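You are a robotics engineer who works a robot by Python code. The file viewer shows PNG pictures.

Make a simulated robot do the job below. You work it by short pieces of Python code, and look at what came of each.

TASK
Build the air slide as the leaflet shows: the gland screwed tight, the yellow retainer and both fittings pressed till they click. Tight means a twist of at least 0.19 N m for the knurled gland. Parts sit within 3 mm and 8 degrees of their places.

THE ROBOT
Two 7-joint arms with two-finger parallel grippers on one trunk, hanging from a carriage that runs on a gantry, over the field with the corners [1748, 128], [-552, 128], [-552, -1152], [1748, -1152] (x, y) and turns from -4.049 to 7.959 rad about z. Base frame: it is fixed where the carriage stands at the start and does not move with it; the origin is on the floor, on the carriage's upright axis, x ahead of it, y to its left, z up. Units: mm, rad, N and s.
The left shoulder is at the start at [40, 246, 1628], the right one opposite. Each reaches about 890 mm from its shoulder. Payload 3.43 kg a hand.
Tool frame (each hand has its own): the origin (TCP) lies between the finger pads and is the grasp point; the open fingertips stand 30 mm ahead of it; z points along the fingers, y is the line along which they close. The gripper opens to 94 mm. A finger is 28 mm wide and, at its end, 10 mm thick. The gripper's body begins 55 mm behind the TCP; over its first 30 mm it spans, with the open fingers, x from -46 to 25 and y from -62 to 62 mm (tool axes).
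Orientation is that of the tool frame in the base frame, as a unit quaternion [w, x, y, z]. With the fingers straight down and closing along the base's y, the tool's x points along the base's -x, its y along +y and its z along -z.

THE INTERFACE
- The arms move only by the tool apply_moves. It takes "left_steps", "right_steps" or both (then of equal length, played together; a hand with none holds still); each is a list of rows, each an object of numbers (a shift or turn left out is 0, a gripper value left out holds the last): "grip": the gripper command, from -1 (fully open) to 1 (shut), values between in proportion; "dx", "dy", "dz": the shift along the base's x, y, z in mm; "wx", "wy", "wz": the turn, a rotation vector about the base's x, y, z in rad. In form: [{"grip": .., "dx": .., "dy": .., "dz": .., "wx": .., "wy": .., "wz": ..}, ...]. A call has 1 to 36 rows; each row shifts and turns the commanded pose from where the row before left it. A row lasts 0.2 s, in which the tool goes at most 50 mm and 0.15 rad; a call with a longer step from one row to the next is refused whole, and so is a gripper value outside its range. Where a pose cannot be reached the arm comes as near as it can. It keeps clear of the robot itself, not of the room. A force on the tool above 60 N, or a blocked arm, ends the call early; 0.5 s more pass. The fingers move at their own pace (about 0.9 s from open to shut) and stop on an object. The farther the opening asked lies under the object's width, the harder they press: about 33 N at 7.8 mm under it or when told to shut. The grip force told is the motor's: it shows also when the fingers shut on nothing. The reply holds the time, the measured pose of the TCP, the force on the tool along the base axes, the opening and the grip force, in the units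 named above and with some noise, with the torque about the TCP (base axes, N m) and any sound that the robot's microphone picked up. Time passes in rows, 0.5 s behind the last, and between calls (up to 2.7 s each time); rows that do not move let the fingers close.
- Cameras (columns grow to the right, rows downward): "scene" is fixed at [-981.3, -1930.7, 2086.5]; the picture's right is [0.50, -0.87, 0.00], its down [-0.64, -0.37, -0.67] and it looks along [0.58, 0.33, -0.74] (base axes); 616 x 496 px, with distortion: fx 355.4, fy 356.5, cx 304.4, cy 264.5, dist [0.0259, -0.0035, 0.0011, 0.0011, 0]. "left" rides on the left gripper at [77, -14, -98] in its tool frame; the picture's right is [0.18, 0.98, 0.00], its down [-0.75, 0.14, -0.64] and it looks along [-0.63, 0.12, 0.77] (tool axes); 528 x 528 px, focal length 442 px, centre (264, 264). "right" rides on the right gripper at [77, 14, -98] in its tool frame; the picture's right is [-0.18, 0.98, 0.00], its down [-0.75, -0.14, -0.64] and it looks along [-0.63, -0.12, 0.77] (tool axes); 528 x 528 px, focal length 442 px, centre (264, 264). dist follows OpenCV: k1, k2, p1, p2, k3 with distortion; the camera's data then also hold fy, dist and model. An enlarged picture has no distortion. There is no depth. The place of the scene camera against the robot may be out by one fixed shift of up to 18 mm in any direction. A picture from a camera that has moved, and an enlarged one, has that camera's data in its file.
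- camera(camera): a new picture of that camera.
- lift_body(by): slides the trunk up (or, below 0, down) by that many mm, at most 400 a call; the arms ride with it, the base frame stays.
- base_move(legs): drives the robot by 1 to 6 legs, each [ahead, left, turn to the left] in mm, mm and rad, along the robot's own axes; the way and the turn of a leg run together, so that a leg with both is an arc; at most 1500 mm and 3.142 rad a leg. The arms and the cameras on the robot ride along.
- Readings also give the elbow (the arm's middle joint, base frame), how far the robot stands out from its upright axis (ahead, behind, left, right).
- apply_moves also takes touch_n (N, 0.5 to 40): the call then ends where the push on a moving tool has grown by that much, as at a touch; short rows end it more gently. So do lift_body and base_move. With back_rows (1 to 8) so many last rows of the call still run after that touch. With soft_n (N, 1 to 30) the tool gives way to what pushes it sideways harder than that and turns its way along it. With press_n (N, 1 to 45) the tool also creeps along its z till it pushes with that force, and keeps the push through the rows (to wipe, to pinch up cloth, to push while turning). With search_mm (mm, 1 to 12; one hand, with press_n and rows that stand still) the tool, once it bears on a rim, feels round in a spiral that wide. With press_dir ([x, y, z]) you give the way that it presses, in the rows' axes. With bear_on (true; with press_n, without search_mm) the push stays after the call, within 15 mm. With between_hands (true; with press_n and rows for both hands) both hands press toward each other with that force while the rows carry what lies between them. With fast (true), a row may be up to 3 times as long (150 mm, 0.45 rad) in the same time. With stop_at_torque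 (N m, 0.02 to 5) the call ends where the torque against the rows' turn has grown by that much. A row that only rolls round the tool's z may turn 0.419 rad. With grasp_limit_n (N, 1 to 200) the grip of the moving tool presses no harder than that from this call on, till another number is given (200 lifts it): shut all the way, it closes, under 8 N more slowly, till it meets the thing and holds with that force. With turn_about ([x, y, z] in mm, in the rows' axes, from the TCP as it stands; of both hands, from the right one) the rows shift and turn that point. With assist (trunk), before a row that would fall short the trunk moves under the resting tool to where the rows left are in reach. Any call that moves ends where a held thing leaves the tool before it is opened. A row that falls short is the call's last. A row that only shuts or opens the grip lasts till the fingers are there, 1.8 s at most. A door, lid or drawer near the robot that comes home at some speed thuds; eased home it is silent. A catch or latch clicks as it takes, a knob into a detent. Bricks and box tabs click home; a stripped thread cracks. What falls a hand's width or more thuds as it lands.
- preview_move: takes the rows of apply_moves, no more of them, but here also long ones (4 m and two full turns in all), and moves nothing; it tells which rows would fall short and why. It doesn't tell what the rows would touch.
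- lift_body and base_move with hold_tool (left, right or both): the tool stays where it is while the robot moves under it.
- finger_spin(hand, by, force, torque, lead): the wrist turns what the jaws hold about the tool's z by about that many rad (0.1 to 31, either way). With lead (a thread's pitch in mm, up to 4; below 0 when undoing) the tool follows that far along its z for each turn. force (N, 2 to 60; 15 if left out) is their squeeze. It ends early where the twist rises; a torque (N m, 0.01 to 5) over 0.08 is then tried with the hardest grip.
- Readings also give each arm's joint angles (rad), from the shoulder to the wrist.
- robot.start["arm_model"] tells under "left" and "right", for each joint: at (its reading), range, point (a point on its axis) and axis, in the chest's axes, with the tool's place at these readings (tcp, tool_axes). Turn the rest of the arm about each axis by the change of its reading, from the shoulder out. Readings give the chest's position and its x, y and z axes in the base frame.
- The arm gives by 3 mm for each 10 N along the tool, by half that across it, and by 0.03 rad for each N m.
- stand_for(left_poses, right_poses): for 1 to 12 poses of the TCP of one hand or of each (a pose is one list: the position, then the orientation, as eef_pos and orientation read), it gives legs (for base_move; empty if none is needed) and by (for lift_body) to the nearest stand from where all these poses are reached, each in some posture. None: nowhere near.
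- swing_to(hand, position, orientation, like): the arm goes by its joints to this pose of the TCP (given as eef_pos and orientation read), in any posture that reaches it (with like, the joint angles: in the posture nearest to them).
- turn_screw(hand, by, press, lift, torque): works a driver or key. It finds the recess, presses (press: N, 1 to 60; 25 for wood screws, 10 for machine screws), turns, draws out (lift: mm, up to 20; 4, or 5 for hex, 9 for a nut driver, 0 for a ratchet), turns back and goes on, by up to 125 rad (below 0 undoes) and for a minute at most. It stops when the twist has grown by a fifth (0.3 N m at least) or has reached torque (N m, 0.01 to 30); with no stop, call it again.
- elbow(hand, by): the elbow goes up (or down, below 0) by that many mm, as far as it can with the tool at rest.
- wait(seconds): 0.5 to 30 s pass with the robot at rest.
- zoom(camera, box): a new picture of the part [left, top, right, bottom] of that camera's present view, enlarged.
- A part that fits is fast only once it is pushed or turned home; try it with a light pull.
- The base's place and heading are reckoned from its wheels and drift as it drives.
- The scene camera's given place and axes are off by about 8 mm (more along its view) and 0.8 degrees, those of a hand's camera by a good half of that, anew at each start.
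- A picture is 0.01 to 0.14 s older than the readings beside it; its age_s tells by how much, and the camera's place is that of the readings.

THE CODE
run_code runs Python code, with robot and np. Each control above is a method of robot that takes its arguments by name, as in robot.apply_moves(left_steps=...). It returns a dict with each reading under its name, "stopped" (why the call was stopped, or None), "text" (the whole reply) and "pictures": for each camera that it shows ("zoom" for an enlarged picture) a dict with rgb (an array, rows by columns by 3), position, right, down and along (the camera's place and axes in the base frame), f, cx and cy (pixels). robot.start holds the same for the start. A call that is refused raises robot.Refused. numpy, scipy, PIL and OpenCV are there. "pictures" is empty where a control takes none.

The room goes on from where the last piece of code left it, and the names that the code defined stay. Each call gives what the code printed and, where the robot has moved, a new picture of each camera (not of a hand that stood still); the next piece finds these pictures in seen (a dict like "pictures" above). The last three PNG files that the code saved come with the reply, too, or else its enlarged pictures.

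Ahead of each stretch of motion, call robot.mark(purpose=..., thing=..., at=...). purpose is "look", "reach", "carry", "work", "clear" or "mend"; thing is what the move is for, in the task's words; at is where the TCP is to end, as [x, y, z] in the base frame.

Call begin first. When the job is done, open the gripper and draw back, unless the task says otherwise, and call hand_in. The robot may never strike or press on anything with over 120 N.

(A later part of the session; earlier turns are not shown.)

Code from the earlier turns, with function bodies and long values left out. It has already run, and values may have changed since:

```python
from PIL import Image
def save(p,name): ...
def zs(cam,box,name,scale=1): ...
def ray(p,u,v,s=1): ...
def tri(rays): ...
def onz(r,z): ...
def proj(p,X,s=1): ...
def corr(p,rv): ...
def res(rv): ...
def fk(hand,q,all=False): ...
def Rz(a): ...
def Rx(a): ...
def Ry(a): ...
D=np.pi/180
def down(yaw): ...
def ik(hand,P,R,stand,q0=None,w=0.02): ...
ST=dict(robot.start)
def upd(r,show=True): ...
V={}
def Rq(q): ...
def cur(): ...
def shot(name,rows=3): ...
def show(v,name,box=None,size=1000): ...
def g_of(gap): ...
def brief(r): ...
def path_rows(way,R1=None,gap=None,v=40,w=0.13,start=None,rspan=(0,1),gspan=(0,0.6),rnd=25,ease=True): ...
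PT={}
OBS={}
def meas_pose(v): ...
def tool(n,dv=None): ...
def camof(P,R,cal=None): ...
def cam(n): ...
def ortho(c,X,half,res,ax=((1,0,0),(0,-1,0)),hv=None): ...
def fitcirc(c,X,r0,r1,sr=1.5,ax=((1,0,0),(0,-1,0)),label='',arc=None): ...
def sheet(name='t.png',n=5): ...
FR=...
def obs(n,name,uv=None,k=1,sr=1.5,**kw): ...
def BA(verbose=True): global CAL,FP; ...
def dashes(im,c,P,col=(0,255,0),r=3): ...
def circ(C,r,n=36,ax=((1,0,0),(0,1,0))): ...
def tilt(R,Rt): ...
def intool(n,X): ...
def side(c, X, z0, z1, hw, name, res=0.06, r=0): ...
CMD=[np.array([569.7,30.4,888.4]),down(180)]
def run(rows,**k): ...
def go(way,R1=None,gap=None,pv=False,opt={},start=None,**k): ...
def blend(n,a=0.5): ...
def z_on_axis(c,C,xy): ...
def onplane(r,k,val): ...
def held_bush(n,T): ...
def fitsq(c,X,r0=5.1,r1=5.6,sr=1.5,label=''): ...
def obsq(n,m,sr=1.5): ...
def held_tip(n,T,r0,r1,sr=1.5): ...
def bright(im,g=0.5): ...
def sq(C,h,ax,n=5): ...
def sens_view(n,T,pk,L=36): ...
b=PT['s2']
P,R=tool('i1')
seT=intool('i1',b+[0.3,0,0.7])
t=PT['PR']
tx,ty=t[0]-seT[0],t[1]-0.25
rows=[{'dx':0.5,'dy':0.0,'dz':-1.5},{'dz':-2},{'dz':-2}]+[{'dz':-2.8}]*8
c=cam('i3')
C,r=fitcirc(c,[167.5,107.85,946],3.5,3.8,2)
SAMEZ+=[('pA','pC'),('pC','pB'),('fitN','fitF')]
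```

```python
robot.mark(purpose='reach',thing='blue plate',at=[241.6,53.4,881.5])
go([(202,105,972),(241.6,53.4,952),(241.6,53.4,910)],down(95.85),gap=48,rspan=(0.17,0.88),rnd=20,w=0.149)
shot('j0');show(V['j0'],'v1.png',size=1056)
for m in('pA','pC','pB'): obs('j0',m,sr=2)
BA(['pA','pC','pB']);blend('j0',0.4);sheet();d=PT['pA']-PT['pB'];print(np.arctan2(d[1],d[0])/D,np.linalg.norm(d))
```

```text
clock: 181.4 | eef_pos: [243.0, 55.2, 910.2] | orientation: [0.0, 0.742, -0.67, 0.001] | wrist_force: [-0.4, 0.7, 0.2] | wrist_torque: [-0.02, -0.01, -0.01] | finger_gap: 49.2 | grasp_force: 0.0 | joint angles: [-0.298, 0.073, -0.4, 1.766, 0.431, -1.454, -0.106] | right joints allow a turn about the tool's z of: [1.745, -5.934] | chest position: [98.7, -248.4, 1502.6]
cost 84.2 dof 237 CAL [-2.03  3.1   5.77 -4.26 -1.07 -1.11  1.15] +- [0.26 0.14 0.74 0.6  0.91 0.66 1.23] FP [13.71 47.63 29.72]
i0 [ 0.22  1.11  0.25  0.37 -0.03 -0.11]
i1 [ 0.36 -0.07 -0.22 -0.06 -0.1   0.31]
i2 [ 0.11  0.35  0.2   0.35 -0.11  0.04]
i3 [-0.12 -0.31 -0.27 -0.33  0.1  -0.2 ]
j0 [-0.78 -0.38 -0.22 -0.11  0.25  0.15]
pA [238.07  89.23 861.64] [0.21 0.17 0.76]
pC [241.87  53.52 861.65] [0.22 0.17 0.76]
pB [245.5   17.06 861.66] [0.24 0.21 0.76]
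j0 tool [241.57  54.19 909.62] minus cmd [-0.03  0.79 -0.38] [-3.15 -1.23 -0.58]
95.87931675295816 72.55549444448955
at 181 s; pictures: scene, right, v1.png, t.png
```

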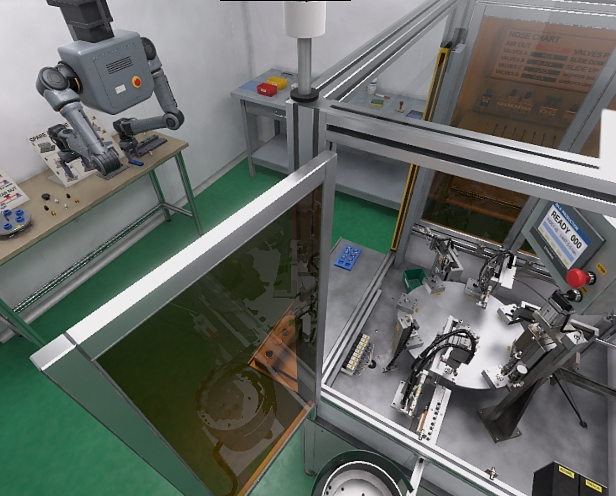

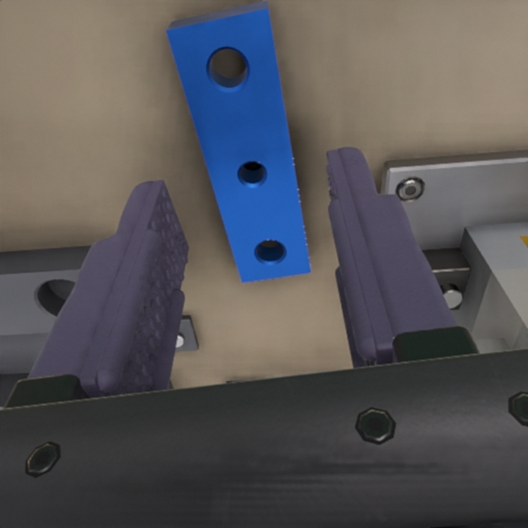

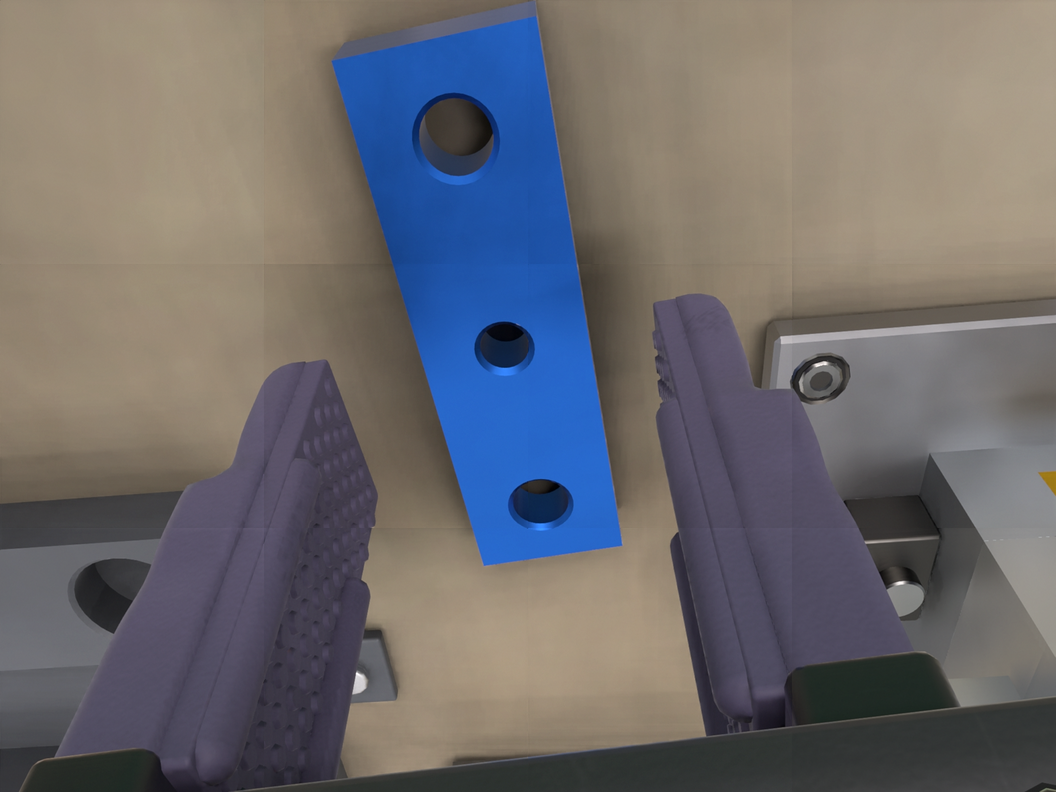

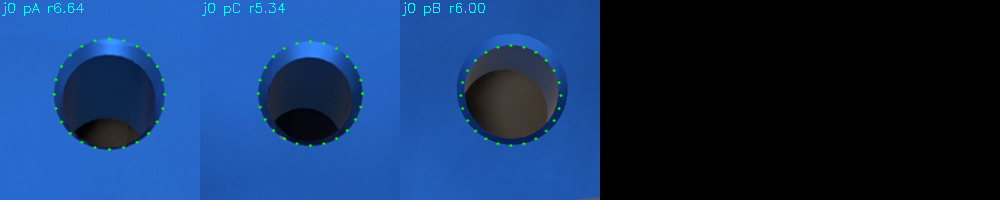

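```python
FR.update(pA=(861.5,6.4,6.8),pB=(861.5,6.4,6.8));obs('j0','pB',sr=1.5);obs('j0','bs2');BA(['pA','pC','pB']);d=PT['pA']-PT['pB'];yaw=np.arctan2(d[1],d[0])/D;print(yaw,np.linalg.norm(d))
b=PT['pC']
run(path_rows([(b[0],b[1],881.8)],down(yaw),start=tuple(CMD),v=12)+[{},{'grip':1}])
shot('j1');blend('j1',0.3)
c=cam('j1');plT={}
for m in('pB','pC'):
    C,r=fitcirc(c,PT[m],*FR[m][1:],2);plT[m]=intool('j1',C);print(m,plT[m],r)
print(tilt(tool('j1')[1],down(yaw)))
assert 27<ST['right_finger_gap']<31
tx,ty=107.75-plT['pC'][0],107.8+plT['pC'][1]
robot.mark(purpose='carry',thing='blue plate',at=[tx,ty,996])
go([(b[0],b[1],975),(200,68,1036),(tx+4,ty-2,1036),(tx,ty,1022)],down(180),rnd=25,rspan=(0.1,0.85),w=0.14)
shot('j2');show(V['j2'],'v1.png',size=1056);sheet()
```

```text
cost 88.7 dof 239 CAL [-2.    3.14  5.68 -4.23 -0.83 -0.8   1.41] +- [0.26 0.14 0.74 0.6  0.9  0.65 1.23] FP [13.72 47.65 29.74]
i0 [ 0.11  1.2   0.09  0.59 -0.1  -0.42]
i1 [ 0.28  0.01 -0.28 -0.11 -0.09  0.2 ]
i2 [ 0.13  0.34  0.17  0.35 -0.12  0.08]
i3 [-0.1  -0.32 -0.31 -0.33  0.09 -0.16]
j0 [-0.86 -0.71  0.11 -0.16  0.23  0.31]
pA [238.02  89.16 861.6 ] [0.2  0.17 0.76]
pC [241.81  53.39 861.6 ] [0.2  0.17 0.76]
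pB [245.6   17.53 861.64] [0.23 0.19 0.76]
96.04246859892098 72.03308877934118
clock: 183.6 | eef_pos: [242.0, 52.8, 881.7] | orientation: [0.0, 0.742, -0.671, 0.001] | wrist_force: [0.9, -0.7, 0.3] | mean force: [-0.02, 0.14, 0.22] | wrist_torque: [-0.04, 0.0, 0.0] | finger_gap: 29.7 | grasp_force: 32.7 | joint angles: [-0.298, 0.028, -0.356, 1.674, 0.398, -1.37, -0.122] | right joints allow a turn about the tool's z of: [1.047, -5.76] | chest position: [98.7, -248.3, 1502.6]
j1 tool [240.96  52.01 881.27] minus cmd [-0.85 -1.39 -0.53] [-2.03 -1.08 -5.02]
pB [35.52  0.12 19.71] 6.621954887218045
pC [-0.26  0.02 19.67] 5.304360902255639
[-2.03 -1.08 -5.02]
clock: 187.5 | eef_pos: [108.7, 108.0, 1022.6] | orientation: [-0.001, 1.0, -0.003, 0.0] | wrist_force: [0.0, 0.2, -0.8] | wrist_torque: [0.01, 0.0, -0.01] | finger_gap: 29.7 | grasp_force: 33.3 | joint angles: [-0.009, -0.01, -0.607, 1.794, -0.063, -1.794, -0.88] | right joints allow a turn about the tool's z of: [0.349, -1.745] | chest position: [98.7, -248.4, 1502.5]
at 188 s; pictures: scene, right, v1.png, t.png
```

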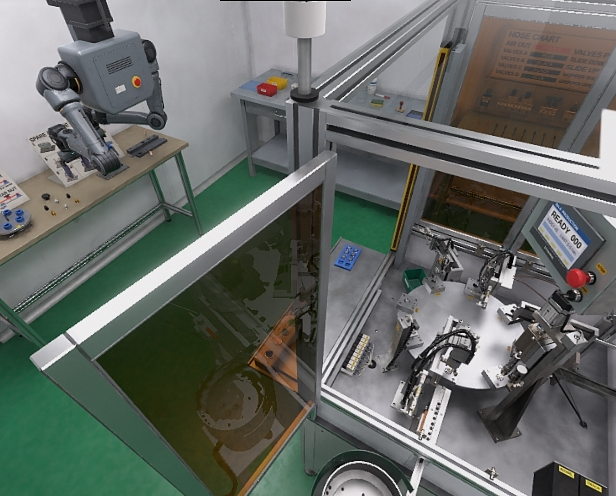

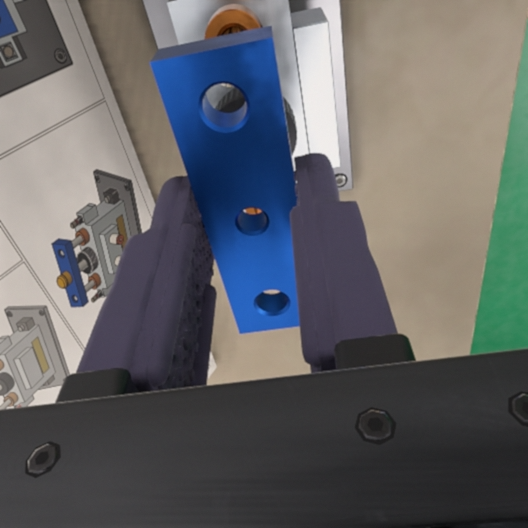

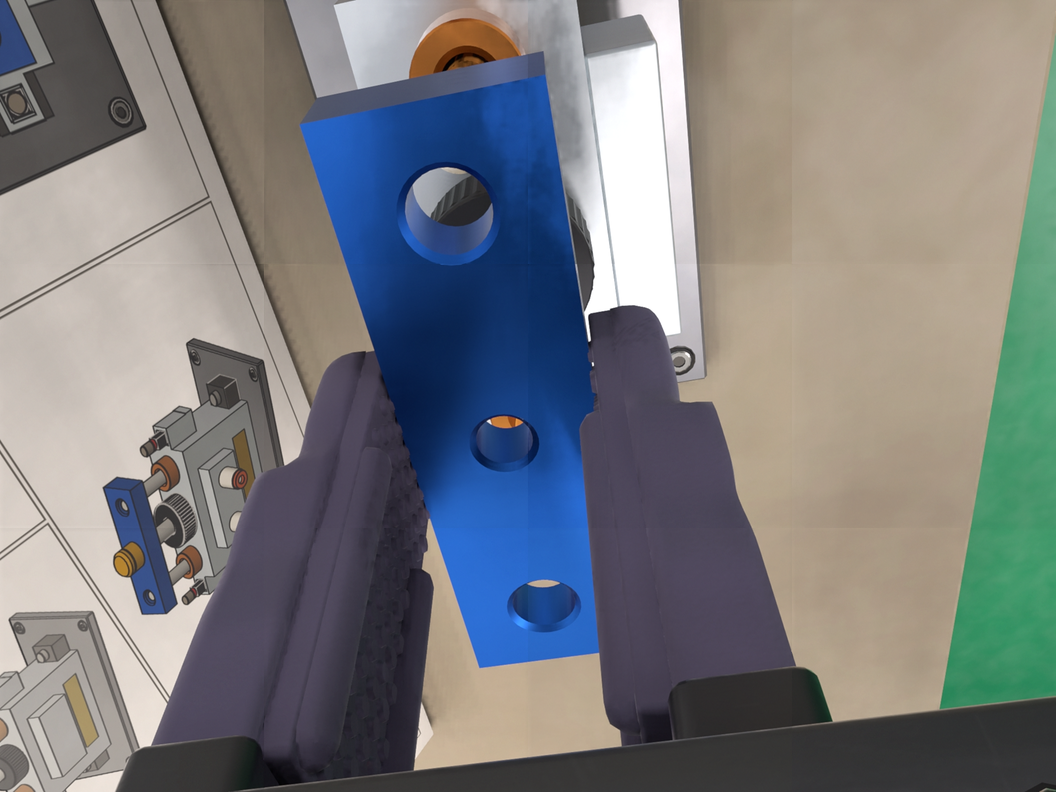

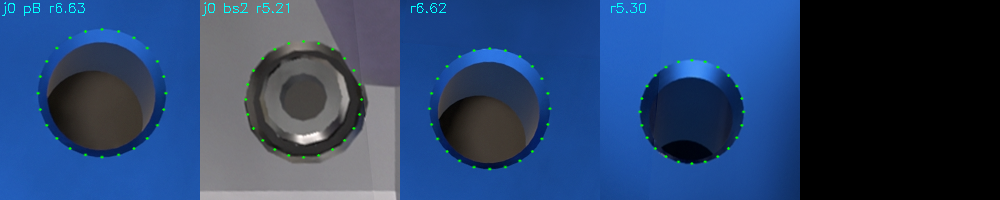

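```python
OBS.pop(('j0','bs2'))
FR['uR']=(939.1,10.55,10.8);PT['uR']=np.array([143.6,107.7,939.1]);obs('g3','uR',arc=(-100,100),sr=1);obs('j2','uR',arc=(-70,80),sr=1.2);obs('i3','uR',arc=(20,110),sr=1);OBS.pop(('i3','uR'))
obs('j2','bs4');BA(['uR','pin','gL','gR']);blend('j2',0.4)
P,R=tool('j2');c=cam('j2')
for m,x in(('pB',36),('pC',0),('pA',-36)):
    C,r=fitcirc(c,P+R@(plT['pC']+[x,0,0]),*FR[m][1:],1.0,ax=(R[:,0],R[:,1]));print(m,C,intool('j2',C),r)
print('block corner',onz(ray(c,2*655,2*42),918.9));print(tilt(R,down(180)));sheet(n=4)
```

```text
cost 91.1 dof 241 CAL [-2.02  3.14  5.72 -4.26 -0.87 -0.72  1.36] +- [0.26 0.14 0.74 0.6  0.91 0.66 1.23] FP [13.71 47.64 29.73]
i1 [ 0.26  0.03 -0.29 -0.11 -0.09  0.19]
i2 [ 0.11  0.34  0.2   0.34 -0.11  0.03]
i3 [-0.12 -0.32 -0.28 -0.34  0.1  -0.21]
j0 [-0.81 -0.59 -0.02 -0.09  0.27  0.1 ]
j2 [ 0.07 -0.56  0.16 -1.02 -0.01  0.8 ]
uR [143.97 107.51 939.16] [0.45 0.19 1.16]
pin [108.16 107.58 984.46] [0.18 0.14 0.73]
gL [ 71.74 108.32 974.39] [0.39 0.18 0.94]
gR [143.94 107.59 974.39] [0.52 0.2  0.95]
j2 tool [ 108.3   107.21 1023.03] minus cmd [ 0.28 -0.61  1.03] [ 1.48 -1.14 -2.99]
pB [ 143.82  107.01 1003.4 ] [35.5   0.12 19.67] 6.623007518796992
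pC [ 108.06  107.21 1003.36] [-0.26  0.03 19.67] 5.310075187969925
pA [  72.25  107.42 1003.32] [-36.07  -0.07  19.67] 6.621954887218045
block corner [140.15  71.34 918.9 ]
[ 1.48 -1.14 -2.99]
at 188 s; pictures: t.png
```

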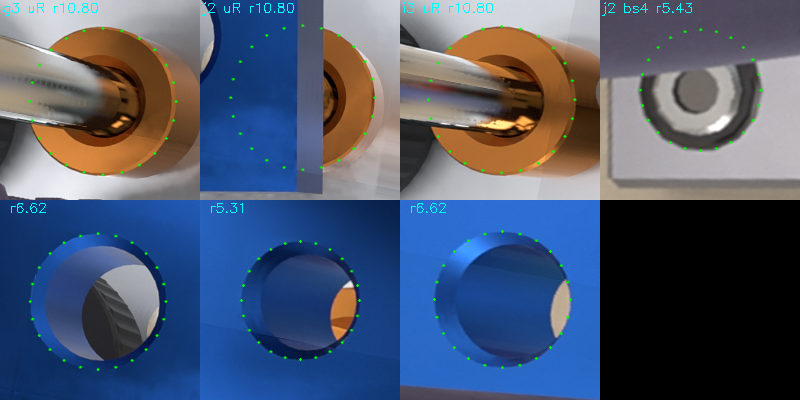

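```python
rows=[{'dx':-0.05,'dy':0.4,'dz':-2.5},{'dz':-2.5},{'dz':-2},{'dz':-2}]+[{'dz':-2.6}]*8
r=run(rows,touch_n=8)
print('plate top',cur()[0][2]-19.7)
```

```text
clock: 190.7 | eef_pos: [107.2, 109.1, 997.4] | orientation: [-0.001, 1.0, -0.003, 0.0] | wrist_force: [0.0, -0.1, 1.5] | wrist_torque: [-0.01, -0.01, 0.01] | finger_gap: 29.7 | grasp_force: 32.9 | joint angles: [-0.009, -0.005, -0.607, 1.726, -0.066, -1.721, -0.874] | right joints allow a turn about the tool's z of: [4.887, -2.269] | chest position: [98.7, -248.4, 1502.4] | stopped in row 12 (right hand): the force on the tool changed by as much as was asked; the commanded pose now lies on the row's line, as far along as the tool got
plate top 977.6999999999999
at 191 s; pictures: scene, right
```

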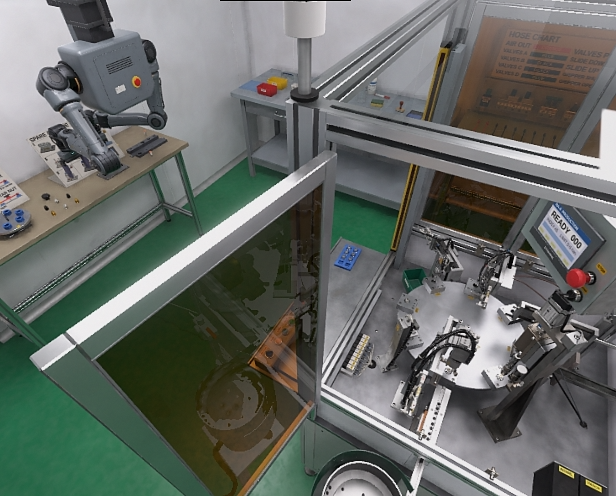

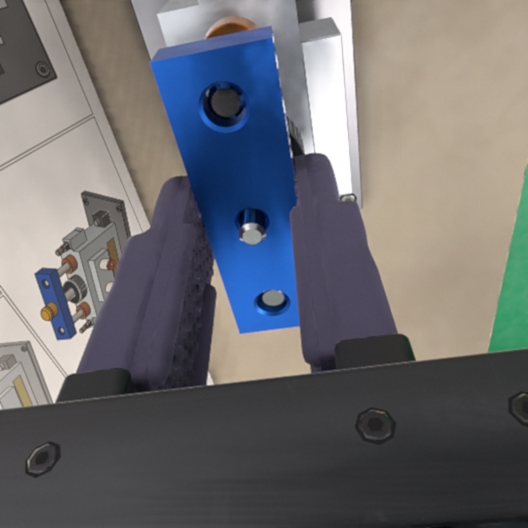

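```python
robot.mark(purpose='clear',thing='blue plate',at=[108,108,1025])
run([{'grip':g_of(42)}])
shot('j3');obs('j3','pin');obs('j3','uR',arc=(-50,60),sr=1.2);BA(False);blend('j3',0.5)
c=cam('j3')
for m,x in(('pB',36),('pA',-36)):
    C,r=fitcirc(c,[107.8+x,107.8,976.6],*FR[m][1:],1.5);print(m,C,r)
b=PT['ret'];RT=Ry(10*D)@down(180);G=np.array([b[0]+4.6,b[1],882.9]);H=G-RT[:,2]*35
robot.mark(purpose='reach',thing='yellow retainer',at=list(G))
go([(CMD[0][0],CMD[0][1],1028),(340,165,1012),G-RT[:,2]*85,H],RT,rnd=40,rspan=(0.2,0.6))
shot('k0');show(V['k0'],'v1.png',size=1056);FR['ret']=(863.4,7.8,8.3);obs('k0','ret',sr=2);BA(['ret']);blend('k0',0.4);sheet()
side(cam('k0'),PT['ret'],845,868,12,'v2.png',r=10,res=0.04)
```

```text
clock: 191.4 | eef_pos: [107.0, 108.7, 997.3] | orientation: [-0.001, 1.0, -0.003, 0.0] | wrist_force: [-0.4, 0.6, -0.2] | mean force: [0.21, -0.37, 0.06] | wrist_torque: [0.02, 0.02, -0.02] | finger_gap: 41.8 | grasp_force: 0.1 | joint angles: [-0.009, -0.003, -0.609, 1.726, -0.066, -1.719, -0.873] | right joints allow a turn about the tool's z of: [4.887, -2.269] | chest position: [98.7, -248.4, 1502.5]
cost 92.8 dof 245 CAL [-2.03  3.13  5.74 -4.31 -0.87 -0.73  1.28] +- [0.26 0.14 0.74 0.6  0.91 0.66 1.23] FP [13.71 47.64 29.74]
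j3 tool [107.12 108.42 996.29] minus cmd [-0.08 -0.68 -1.11] [ 0.94 -1.11  1.77]
pB [143.51 107.66 976.6 ] 6.623007518796992
pA [ 72.65 108.12 976.6 ] 6.5641353383458645
clock: 194.9 | eef_pos: [342.9, 334.8, 919.9] | orientation: [-0.001, 0.996, 0.001, -0.089] | wrist_force: [-0.6, -0.8, -0.3] | wrist_torque: [0.01, -0.01, -0.01] | finger_gap: 41.8 | grasp_force: 0.1 | joint angles: [0.536, -0.019, 0.248, 0.789, -0.141, -1.337, -1.62] | right joints allow a turn about the tool's z of: [5.934, -2.443] | chest position: [98.7, -248.4, 1502.5]
cost 92.9 dof 247 CAL [-2.02  3.13  5.69 -4.29 -0.9  -0.76  1.3 ] +- [0.26 0.14 0.72 0.6  0.9  0.65 1.22] FP [13.71 47.64 29.7 ]
i3 [-0.12 -0.33 -0.27 -0.34  0.11 -0.2 ]
j0 [-0.8  -0.58 -0.01 -0.08  0.27  0.11]
j2 [ 0.3  -0.56  0.3  -1.09  0.38  0.63]
j3 [-0.08  0.31 -0.28 -0.14  0.24 -0.13]
k0 [ 0.12  0.02 -0.09  0.01 -0.05 -0.  ]
ret [331.08 335.17 863.56] [0.42 0.32 0.89]
k0 tool [342.57 334.61 919.13] minus cmd [ 0.82 -0.58  1.76] [2.09 2.54 1.99]
at 195 s; pictures: scene, right, v1.png, t.png, v2.png
```

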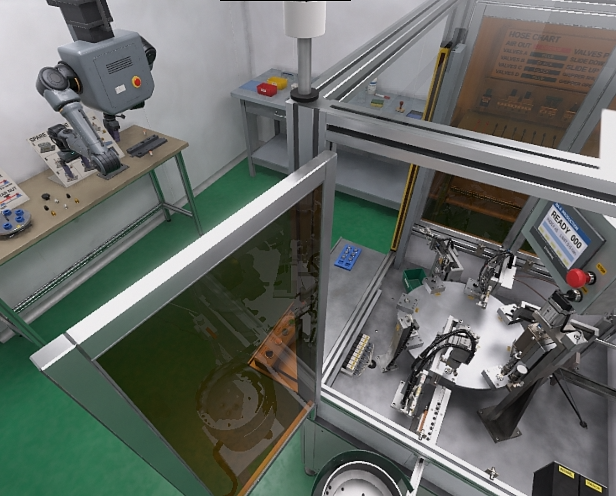

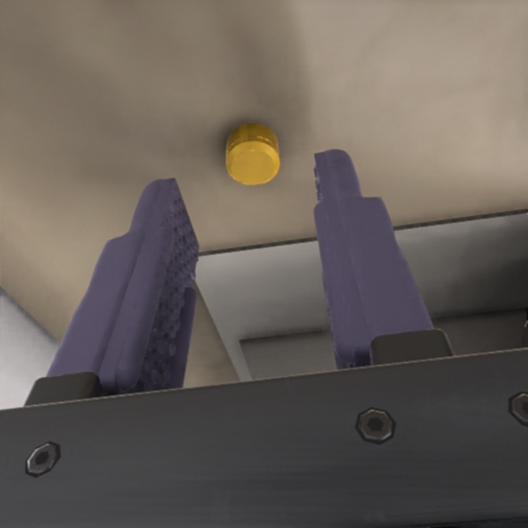

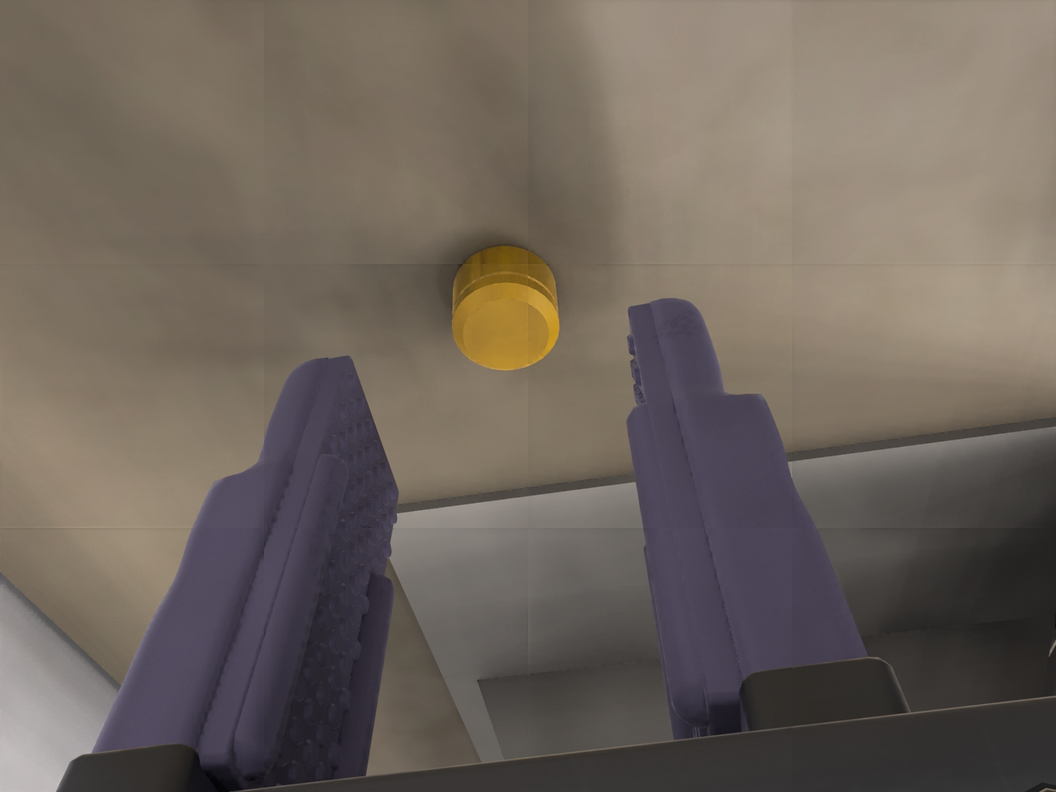

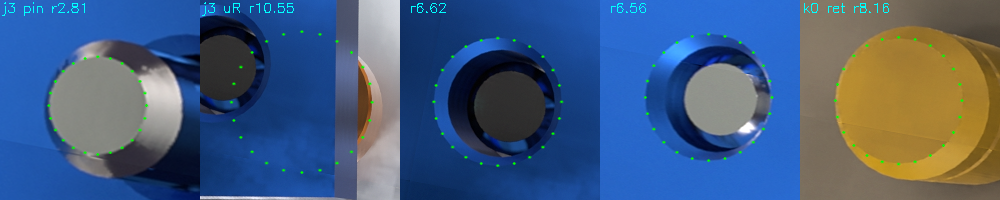

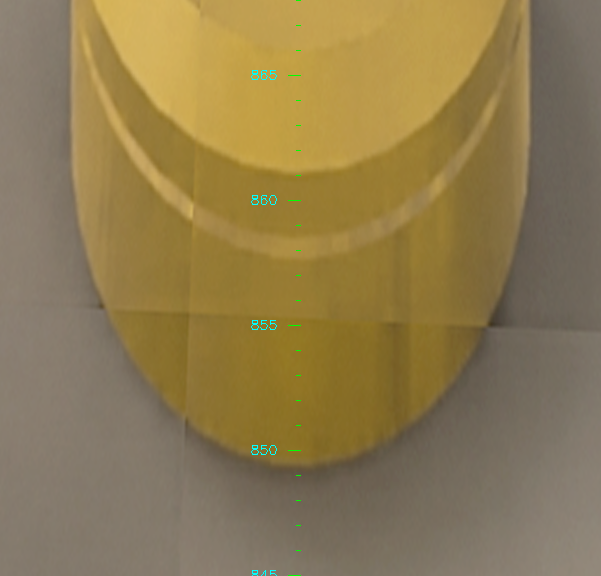

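```python
b=PT['ret'];G=np.array([b[0]+4.6,b[1],882.6])
run(path_rows([G],RT,start=tuple(CMD),v=12)+[{},{'grip':1}])
shot('k1');blend('k1',0.3);C,r=fitcirc(cam('k1'),b,7.9,8.3,2);reT=intool('k1',C);reB=intool('k1',C+[0,0,-14]);Rg=tool('k1')[1];print(reT,reB,r,tilt(Rg,RT))
assert 16<ST['right_finger_gap']<21
T=np.array([107.9,107.8,990])-RT@reB
robot.mark(purpose='carry',thing='yellow retainer',at=list(T+[0,0,-13]))
go([G-RT[:,2]*100,(345,175,1015),(180,108,1034),T+[3,0,10],T],RT,rnd=35)
shot('k2');show(V['k2'],'v1.png',size=1056);sheet()
```

```text
clock: 197.4 | eef_pos: [336.6, 334.2, 883.4] | orientation: [-0.001, 0.996, 0.002, -0.088] | wrist_force: [-0.2, 0.5, 0.2] | mean force: [-0.24, -0.17, 0.29] | wrist_torque: [0.0, 0.01, -0.03] | finger_gap: 18.6 | grasp_force: 32.6 | joint angles: [0.616, 0.005, 0.227, 0.541, -0.122, -1.173, -1.63] | right joints allow a turn about the tool's z of: [5.411, -1.92] | chest position: [98.7, -248.4, 1502.5]
k1 tool [336.38 333.91 882.93] minus cmd [ 0.7  -1.26  0.33] [2.29 1.77 2.94]
[-1.99 -0.12 20.02] [ 0.47 -0.09 33.81] 7.938195488721805 [2.29 1.77 2.94]
clock: 201.0 | eef_pos: [112.8, 106.9, 1023.5] | orientation: [0.0, 0.996, 0.001, -0.088] | wrist_force: [-0.5, -0.3, 0.5] | wrist_torque: [0.02, 0.0, 0.02] | finger_gap: 18.6 | grasp_force: 32.6 | joint angles: [-0.141, -0.122, -0.417, 1.857, -0.058, -1.703, -1.101] | right joints allow a turn about the tool's z of: [5.061, -0.698] | chest position: [98.7, -248.4, 1502.3]
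at 201 s; pictures: scene, right, v1.png, t.png
```

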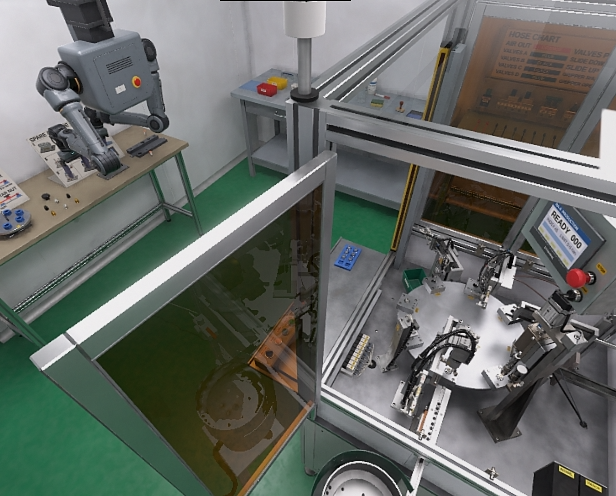

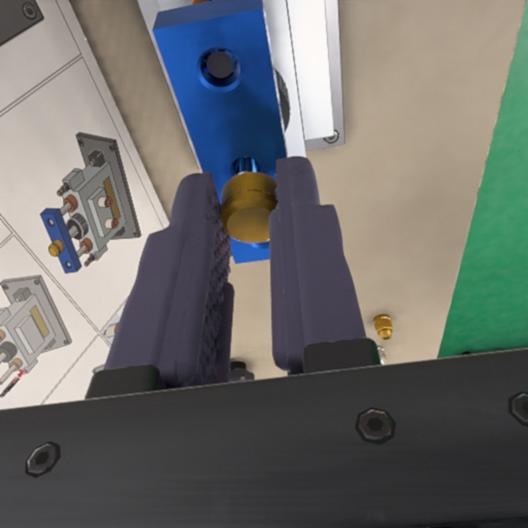

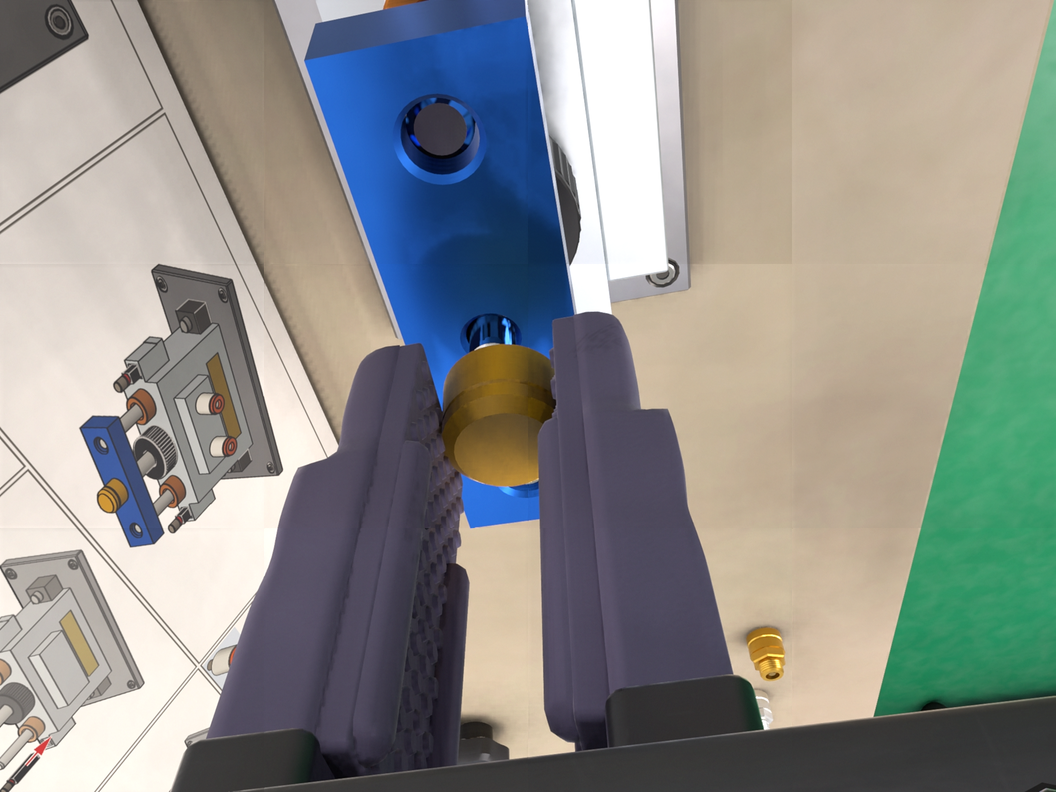

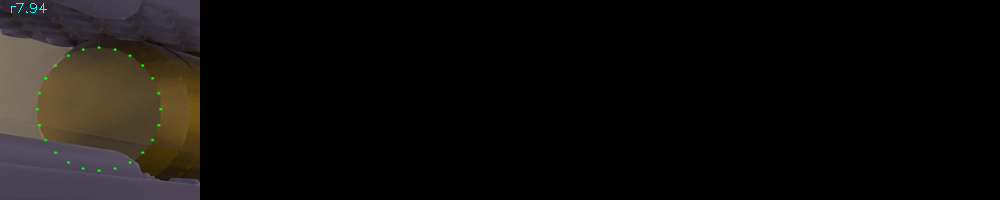

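```python
FR.update(qR=(976.6,6.5,6.75),qC=(976.6,5.2,5.4));PT['qR']=np.array([143.6,107.66,976.6]);PT['qC']=np.array([107.9,107.85,976.6]);SAMEZ+=[('qR','qC')]
OBS.pop(('j3','pin'));FR['pin2']=(984.4,2.6,3.1);PT['pin2']=PT['pin'].copy();SAMEZ+=[('pin','pin2')];obs('j3','pin2')
obs('j3','qR');obs('j3','qC',arc=(-120,120));obs('k2','qR');obs('k2','qC',arc=(-90,100));obs('k2','bs4',arc=(90,290));obs('j3','gR');obs('k2','gR')
BA(['qR','qC','pin2','gR']);blend('k2',0.4)
P,R=tool('k2');c=cam('k2');C,r=fitcirc(c,P+R@reT,7.9,8.3,1);B,rb=fitcirc(c,P+R@reB,9.9,10.2,1,arc=(-60,80));print('top',C,r,'bottom',B,rb,P+R@reB,tilt(R,Rg));sheet()
print('block corner',onz(ray(c,2*668,2*272),918.9))
```

```text
cost 99.0 dof 257 CAL [-2.05  3.14  5.86 -4.28 -0.88 -0.68  1.23] +- [0.26 0.14 0.7  0.6  0.9  0.65 1.22] FP [13.71 47.63 29.83]
  big d2 BL [ 2.01 -1.52]
j0 [-0.81 -0.58 -0.   -0.08  0.27  0.1 ]
j2 [ 0.31 -0.52  0.31 -1.04  0.42  0.57]
j3 [ 0.03  0.31  0.07 -0.26  0.23  0.19]
k0 [ 0.14  0.02 -0.1   0.01 -0.06 -0.  ]
k2 [-0.49 -0.9  -0.04 -0.62 -0.98  0.4 ]
qR [143.44 107.75 976.33] [0.47 0.21 1.16]
qC [107.66 107.98 976.33] [0.75 0.22 1.17]
pin2 [107.96 107.59 984.35] [0.3  0.17 0.7 ]
gR [144.02 107.58 974.24] [0.33 0.17 0.83]
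k2 tool [ 112.29  105.92 1023.2 ] minus cmd [-1.02 -1.79 -0.18] [ 1.5  -0.01  1.96]
top [ 106.98  106.03 1003.82] 7.93639097744361 bottom [106.66 106.07 989.82] 9.930225563909774 [106.88 106.05 989.82] [-0.78 -1.78 -0.98]
block corner [ 74.63  71.11 918.9 ]
at 201 s; pictures: t.png
```

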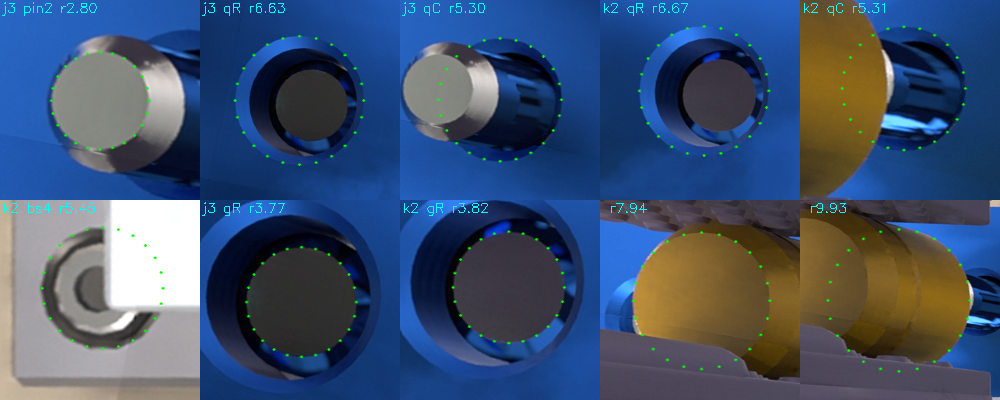

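```python
run([{'dx':0.9,'dy':1.3,'dz':-2},{'dz':-1.5}])
def chk_ret(n):
    shot(n);obs(n,'qR');obs(n,'gR');BA(False);blend(n,0.3)
    P,R=tool(n);c=cam(n);C,r=fitcirc(c,P+R@reT,7.8,8.4,1.5);B,rb=fitcirc(c,P+R@reB,9.9,10.2,1.5,arc=(-60,80));print('top',C,r,'bottom',B,rb,'expected',P+R@reB,tilt(R,Rg));sheet()
chk_ret('k3')
```

```text
clock: 201.8 | eef_pos: [114.4, 108.2, 1020.3] | orientation: [-0.001, 0.996, 0.002, -0.088] | wrist_force: [0.0, -0.1, -0.5] | wrist_torque: [0.0, 0.01, 0.0] | finger_gap: 18.6 | grasp_force: 33.2 | joint angles: [-0.14, -0.124, -0.41, 1.847, -0.059, -1.695, -1.108] | right joints allow a turn about the tool's z of: [5.061, -0.698] | chest position: [98.7, -248.4, 1502.3]
cost 99.4 dof 261 CAL [-2.05  3.14  5.88 -4.27 -0.88 -0.71  1.23] +- [0.26 0.14 0.69 0.6  0.9  0.65 1.22] FP [13.71 47.63 29.85]
  big d2 BL [ 2.01 -1.52]
k3 tool [ 113.31  108.15 1019.59] minus cmd [-0.49 -0.14 -0.21] [1.83 0.79 2.92]
top [ 107.99  108.19 1000.22] 7.965338345864661 bottom [107.78 108.35 986.22] 9.904285714285715 expected [107.87 108.3  986.22] [ 0.15 -0.99  0.76]
at 202 s; pictures: scene, right, t.png
```

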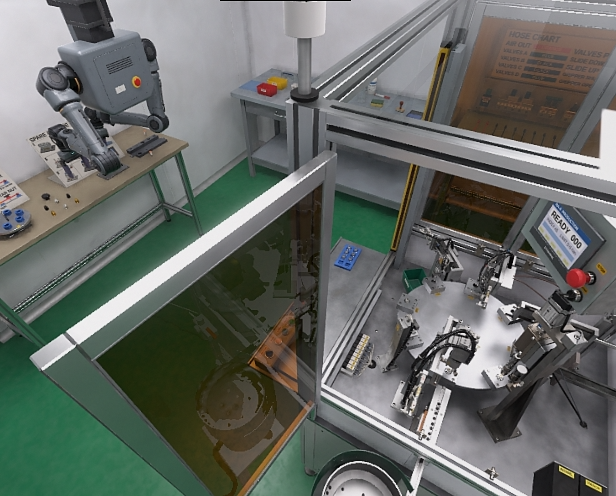

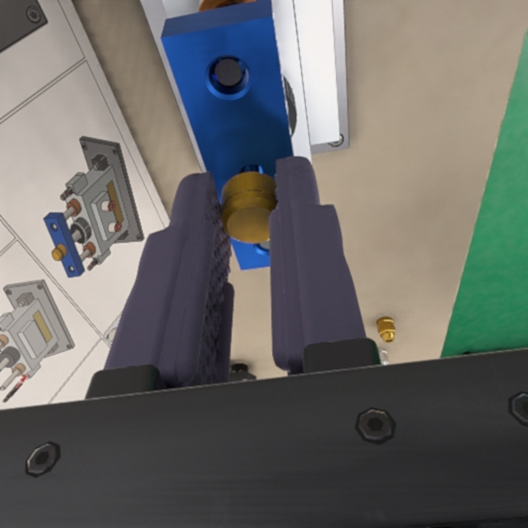

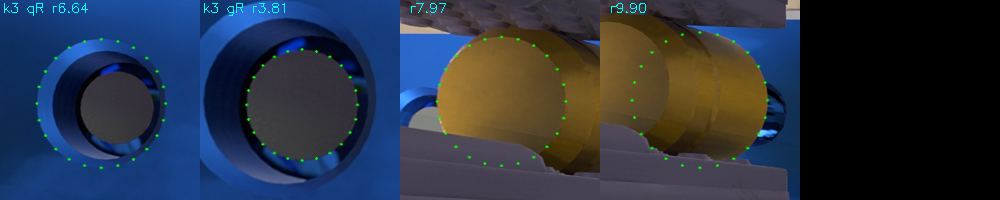

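```python
robot.mark(purpose='work',thing='yellow retainer (press till it clicks)',at=[113.4,107.6,1009.5])
rows=[{'dy':-0.55,'dz':-1}]+[{'dz':-1.5}]*11
r=run(rows,touch_n=22)
chk_ret('k4')
```

```text
clock: 204.5 | eef_pos: [114.5, 108.8, 1011.1] | orientation: [0.001, 0.996, 0.002, -0.091] | wrist_force: [-0.2, -3.9, 18.1] | wrist_torque: [-0.24, 0.06, -0.01] | finger_gap: 18.6 | grasp_force: 32.7 | joint angles: [-0.143, -0.129, -0.396, 1.82, -0.065, -1.669, -1.117] | right joints allow a turn about the tool's z of: [5.061, -1.047] | chest position: [98.6, -248.3, 1502.5] | heard: snap
cost 131.3 dof 265 CAL [-2.04  3.15  5.84 -4.28 -0.88 -0.66  1.24] +- [0.26 0.14 0.68 0.6  0.9  0.65 1.22] FP [13.71 47.63 29.82]
  big d2 BL [ 2.01 -1.52]
  big k4 qR [6.49 0.41]
k4 tool [ 113.98  108.01 1010.5 ] minus cmd [0.33 0.31 8.26] [-1.39  6.09  2.57]
top [108.48 107.94 991.16] 8.04406015037594 bottom [108.23 108.08 977.16] 9.97624060150376 expected [108.36 108.07 977.16] [-2.53  4.55  1.29]
at 204 s; pictures: scene, right, t.png
```

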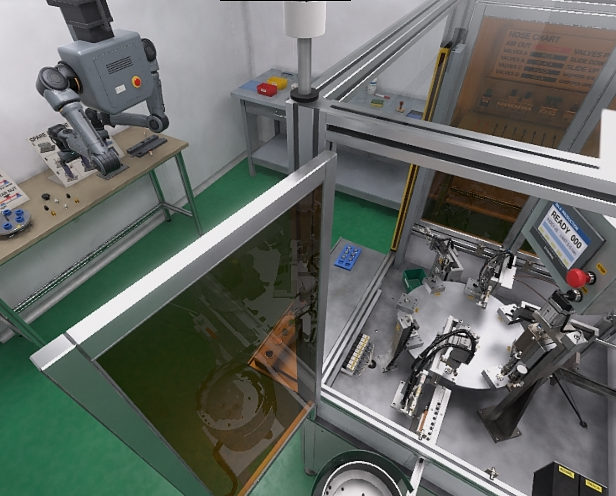

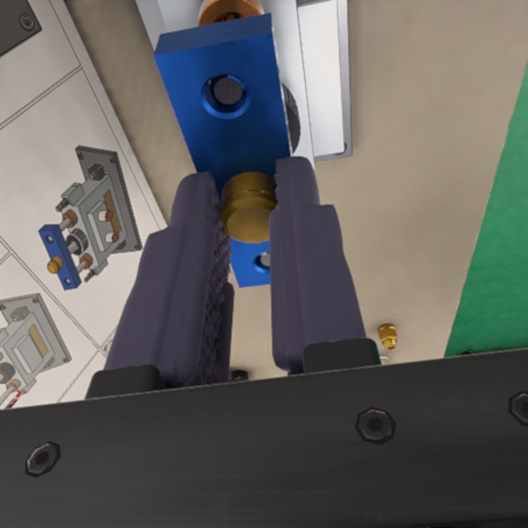

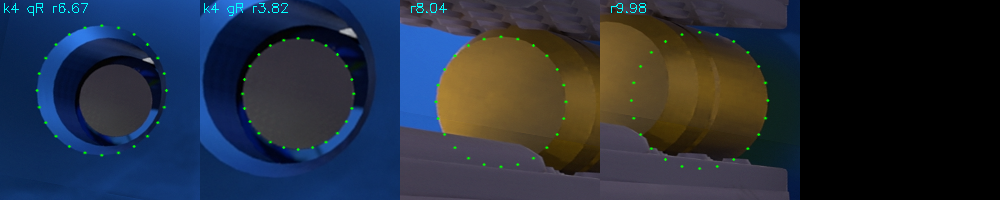

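```python
OBS.pop(('k4','qR'))
r=run([{'dz':3},{'dz':3},{'dz':2},{'dz':1.5},{'dz':1.2}])
shot('k5');P,R=tool('k5');c=cam('k5');print(P,P+R@reB)
for n in('k4','k5'):
    P,R=tool(n);C,r=fitcirc(cam(n),P+R@reB+[35.6,0,0],6.4,6.9,1.5);print(n,'plate hole in tool frame',intool(n,C),r)
sheet();show(np.hstack([V[n]['rgb'][0:1150,550:1400] for n in('k4','k5')]),'v1.png')
```

```text
clock: 205.7 | eef_pos: [113.8, 107.6, 1012.2] | orientation: [-0.001, 0.996, 0.002, -0.089] | wrist_force: [0.3, -0.2, -1.8] | wrist_torque: [0.03, 0.04, -0.03] | finger_gap: 18.6 | grasp_force: 32.8 | joint angles: [-0.143, -0.124, -0.405, 1.829, -0.063, -1.674, -1.108] | right joints allow a turn about the tool's z of: [5.061, -0.873] | chest position: [98.7, -248.4, 1502.3]
[ 113.66  107.48 1012.16] [108.17 107.66 978.8 ]
k4 plate hole in tool frame [35.6   0.05 27.38] 6.628270676691729
k5 plate hole in tool frame [35.7   0.   27.51] 6.636842105263158
at 206 s; pictures: scene, t.png, v1.png
```

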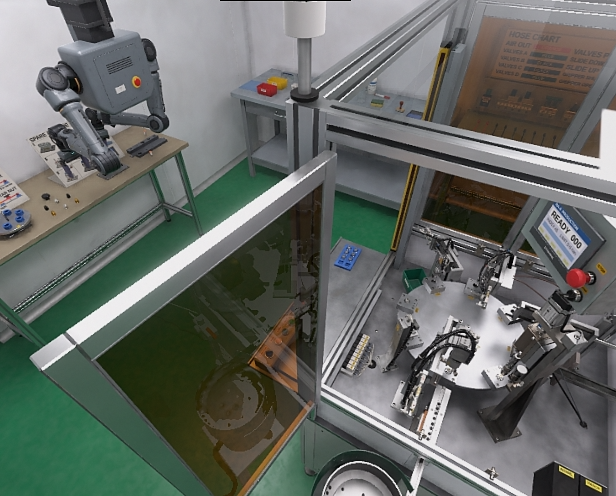

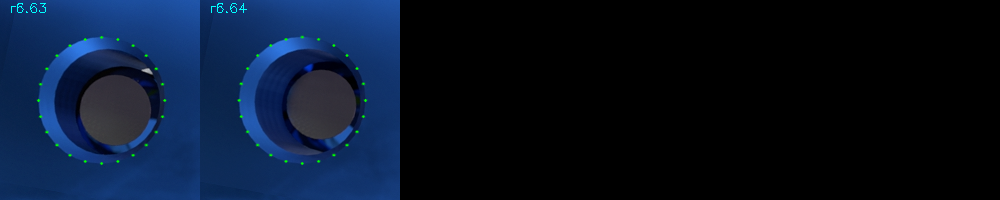

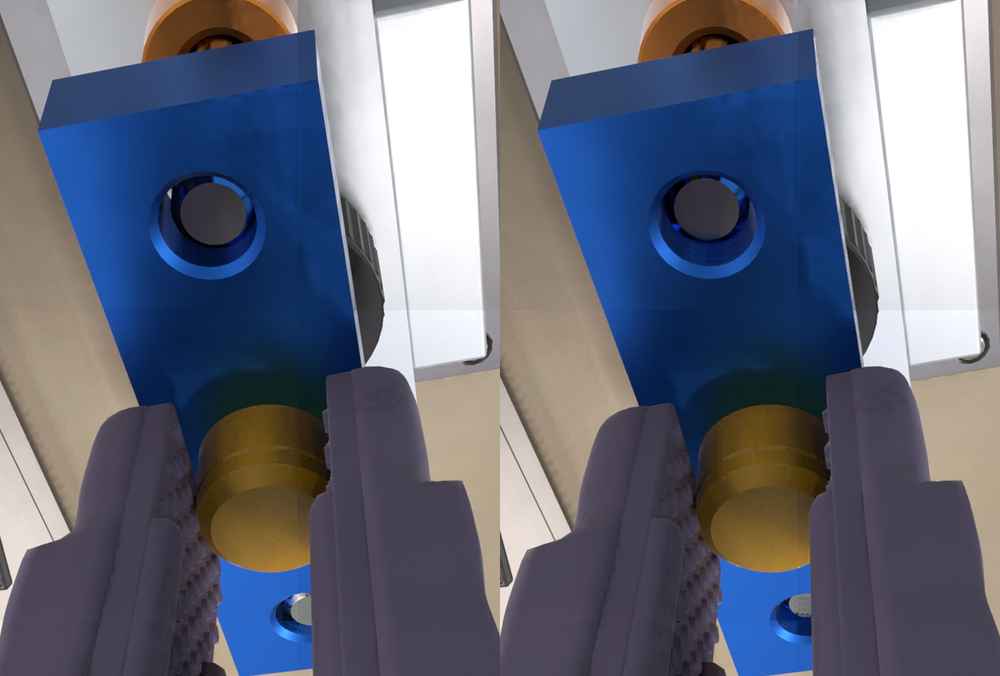

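```python
run([{'dz':-1.5},{'dz':-1.5}])
robot.mark(purpose='clear',thing='yellow retainer',at=[118,108,1035])
run([{'grip':g_of(38)}])
c=cam('c6');axp=((1,0,0),(0,0,-1))
for uv in[(465,80),(285,218)]:
    X=onplane(ray(c,2*uv[0],2*uv[1]),1,70.8);print(X,fitcirc(c,X,2.5,4.2,1.5,ax=axp))
sheet()
Image.fromarray(ortho(c,[107.7,70.8,906],38,0.08,ax=axp,hv=18)).save('v1.png')
f_=PT['fitN'];print(f_,PT['fitF'])
Image.fromarray(np.hstack([side(cam('i1'),f_,845,890,11,None,r=8),side(cam('i1'),f_,845,890,11,None,r=3),side(cam('i1'),f_,845,890,11,None,r=0)])).save('v2.png')
```

```text
clock: 206.4 | eef_pos: [115.2, 109.1, 1011.3] | orientation: [0.001, 0.996, 0.001, -0.09] | wrist_force: [-2.1, -1.9, -0.8] | wrist_torque: [-0.06, 0.09, 0.03] | finger_gap: 18.6 | grasp_force: 33.0 | joint angles: [-0.143, -0.127, -0.398, 1.822, -0.065, -1.67, -1.115] | right joints allow a turn about the tool's z of: [5.061, -0.873] | chest position: [98.5, -248.5, 1502.4]
clock: 207.1 | eef_pos: [115.4, 109.9, 1011.4] | orientation: [0.002, 0.996, 0.001, -0.09] | wrist_force: [0.9, -0.8, 0.3] | mean force: [-0.54, -0.71, -0.24] | wrist_torque: [-0.01, 0.01, 0.0] | finger_gap: 37.6 | grasp_force: 0.1 | joint angles: [-0.143, -0.129, -0.394, 1.822, -0.066, -1.67, -1.117] | right joints allow a turn about the tool's z of: [5.061, -0.873] | chest position: [98.7, -248.4, 1502.3]
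[ 89.12  70.8  903.96] (array([ 89.13,  70.8 , 903.88]), np.float64(3.518496240601504))
[127.64  70.8  903.43] (array([127.63,  70.8 , 903.58]), np.float64(3.5270676691729324))
[356.49  36.61 883.25] [540.66 283.3  883.25]
at 207 s; pictures: scene, right, t.png, v1.png, v2.png
```

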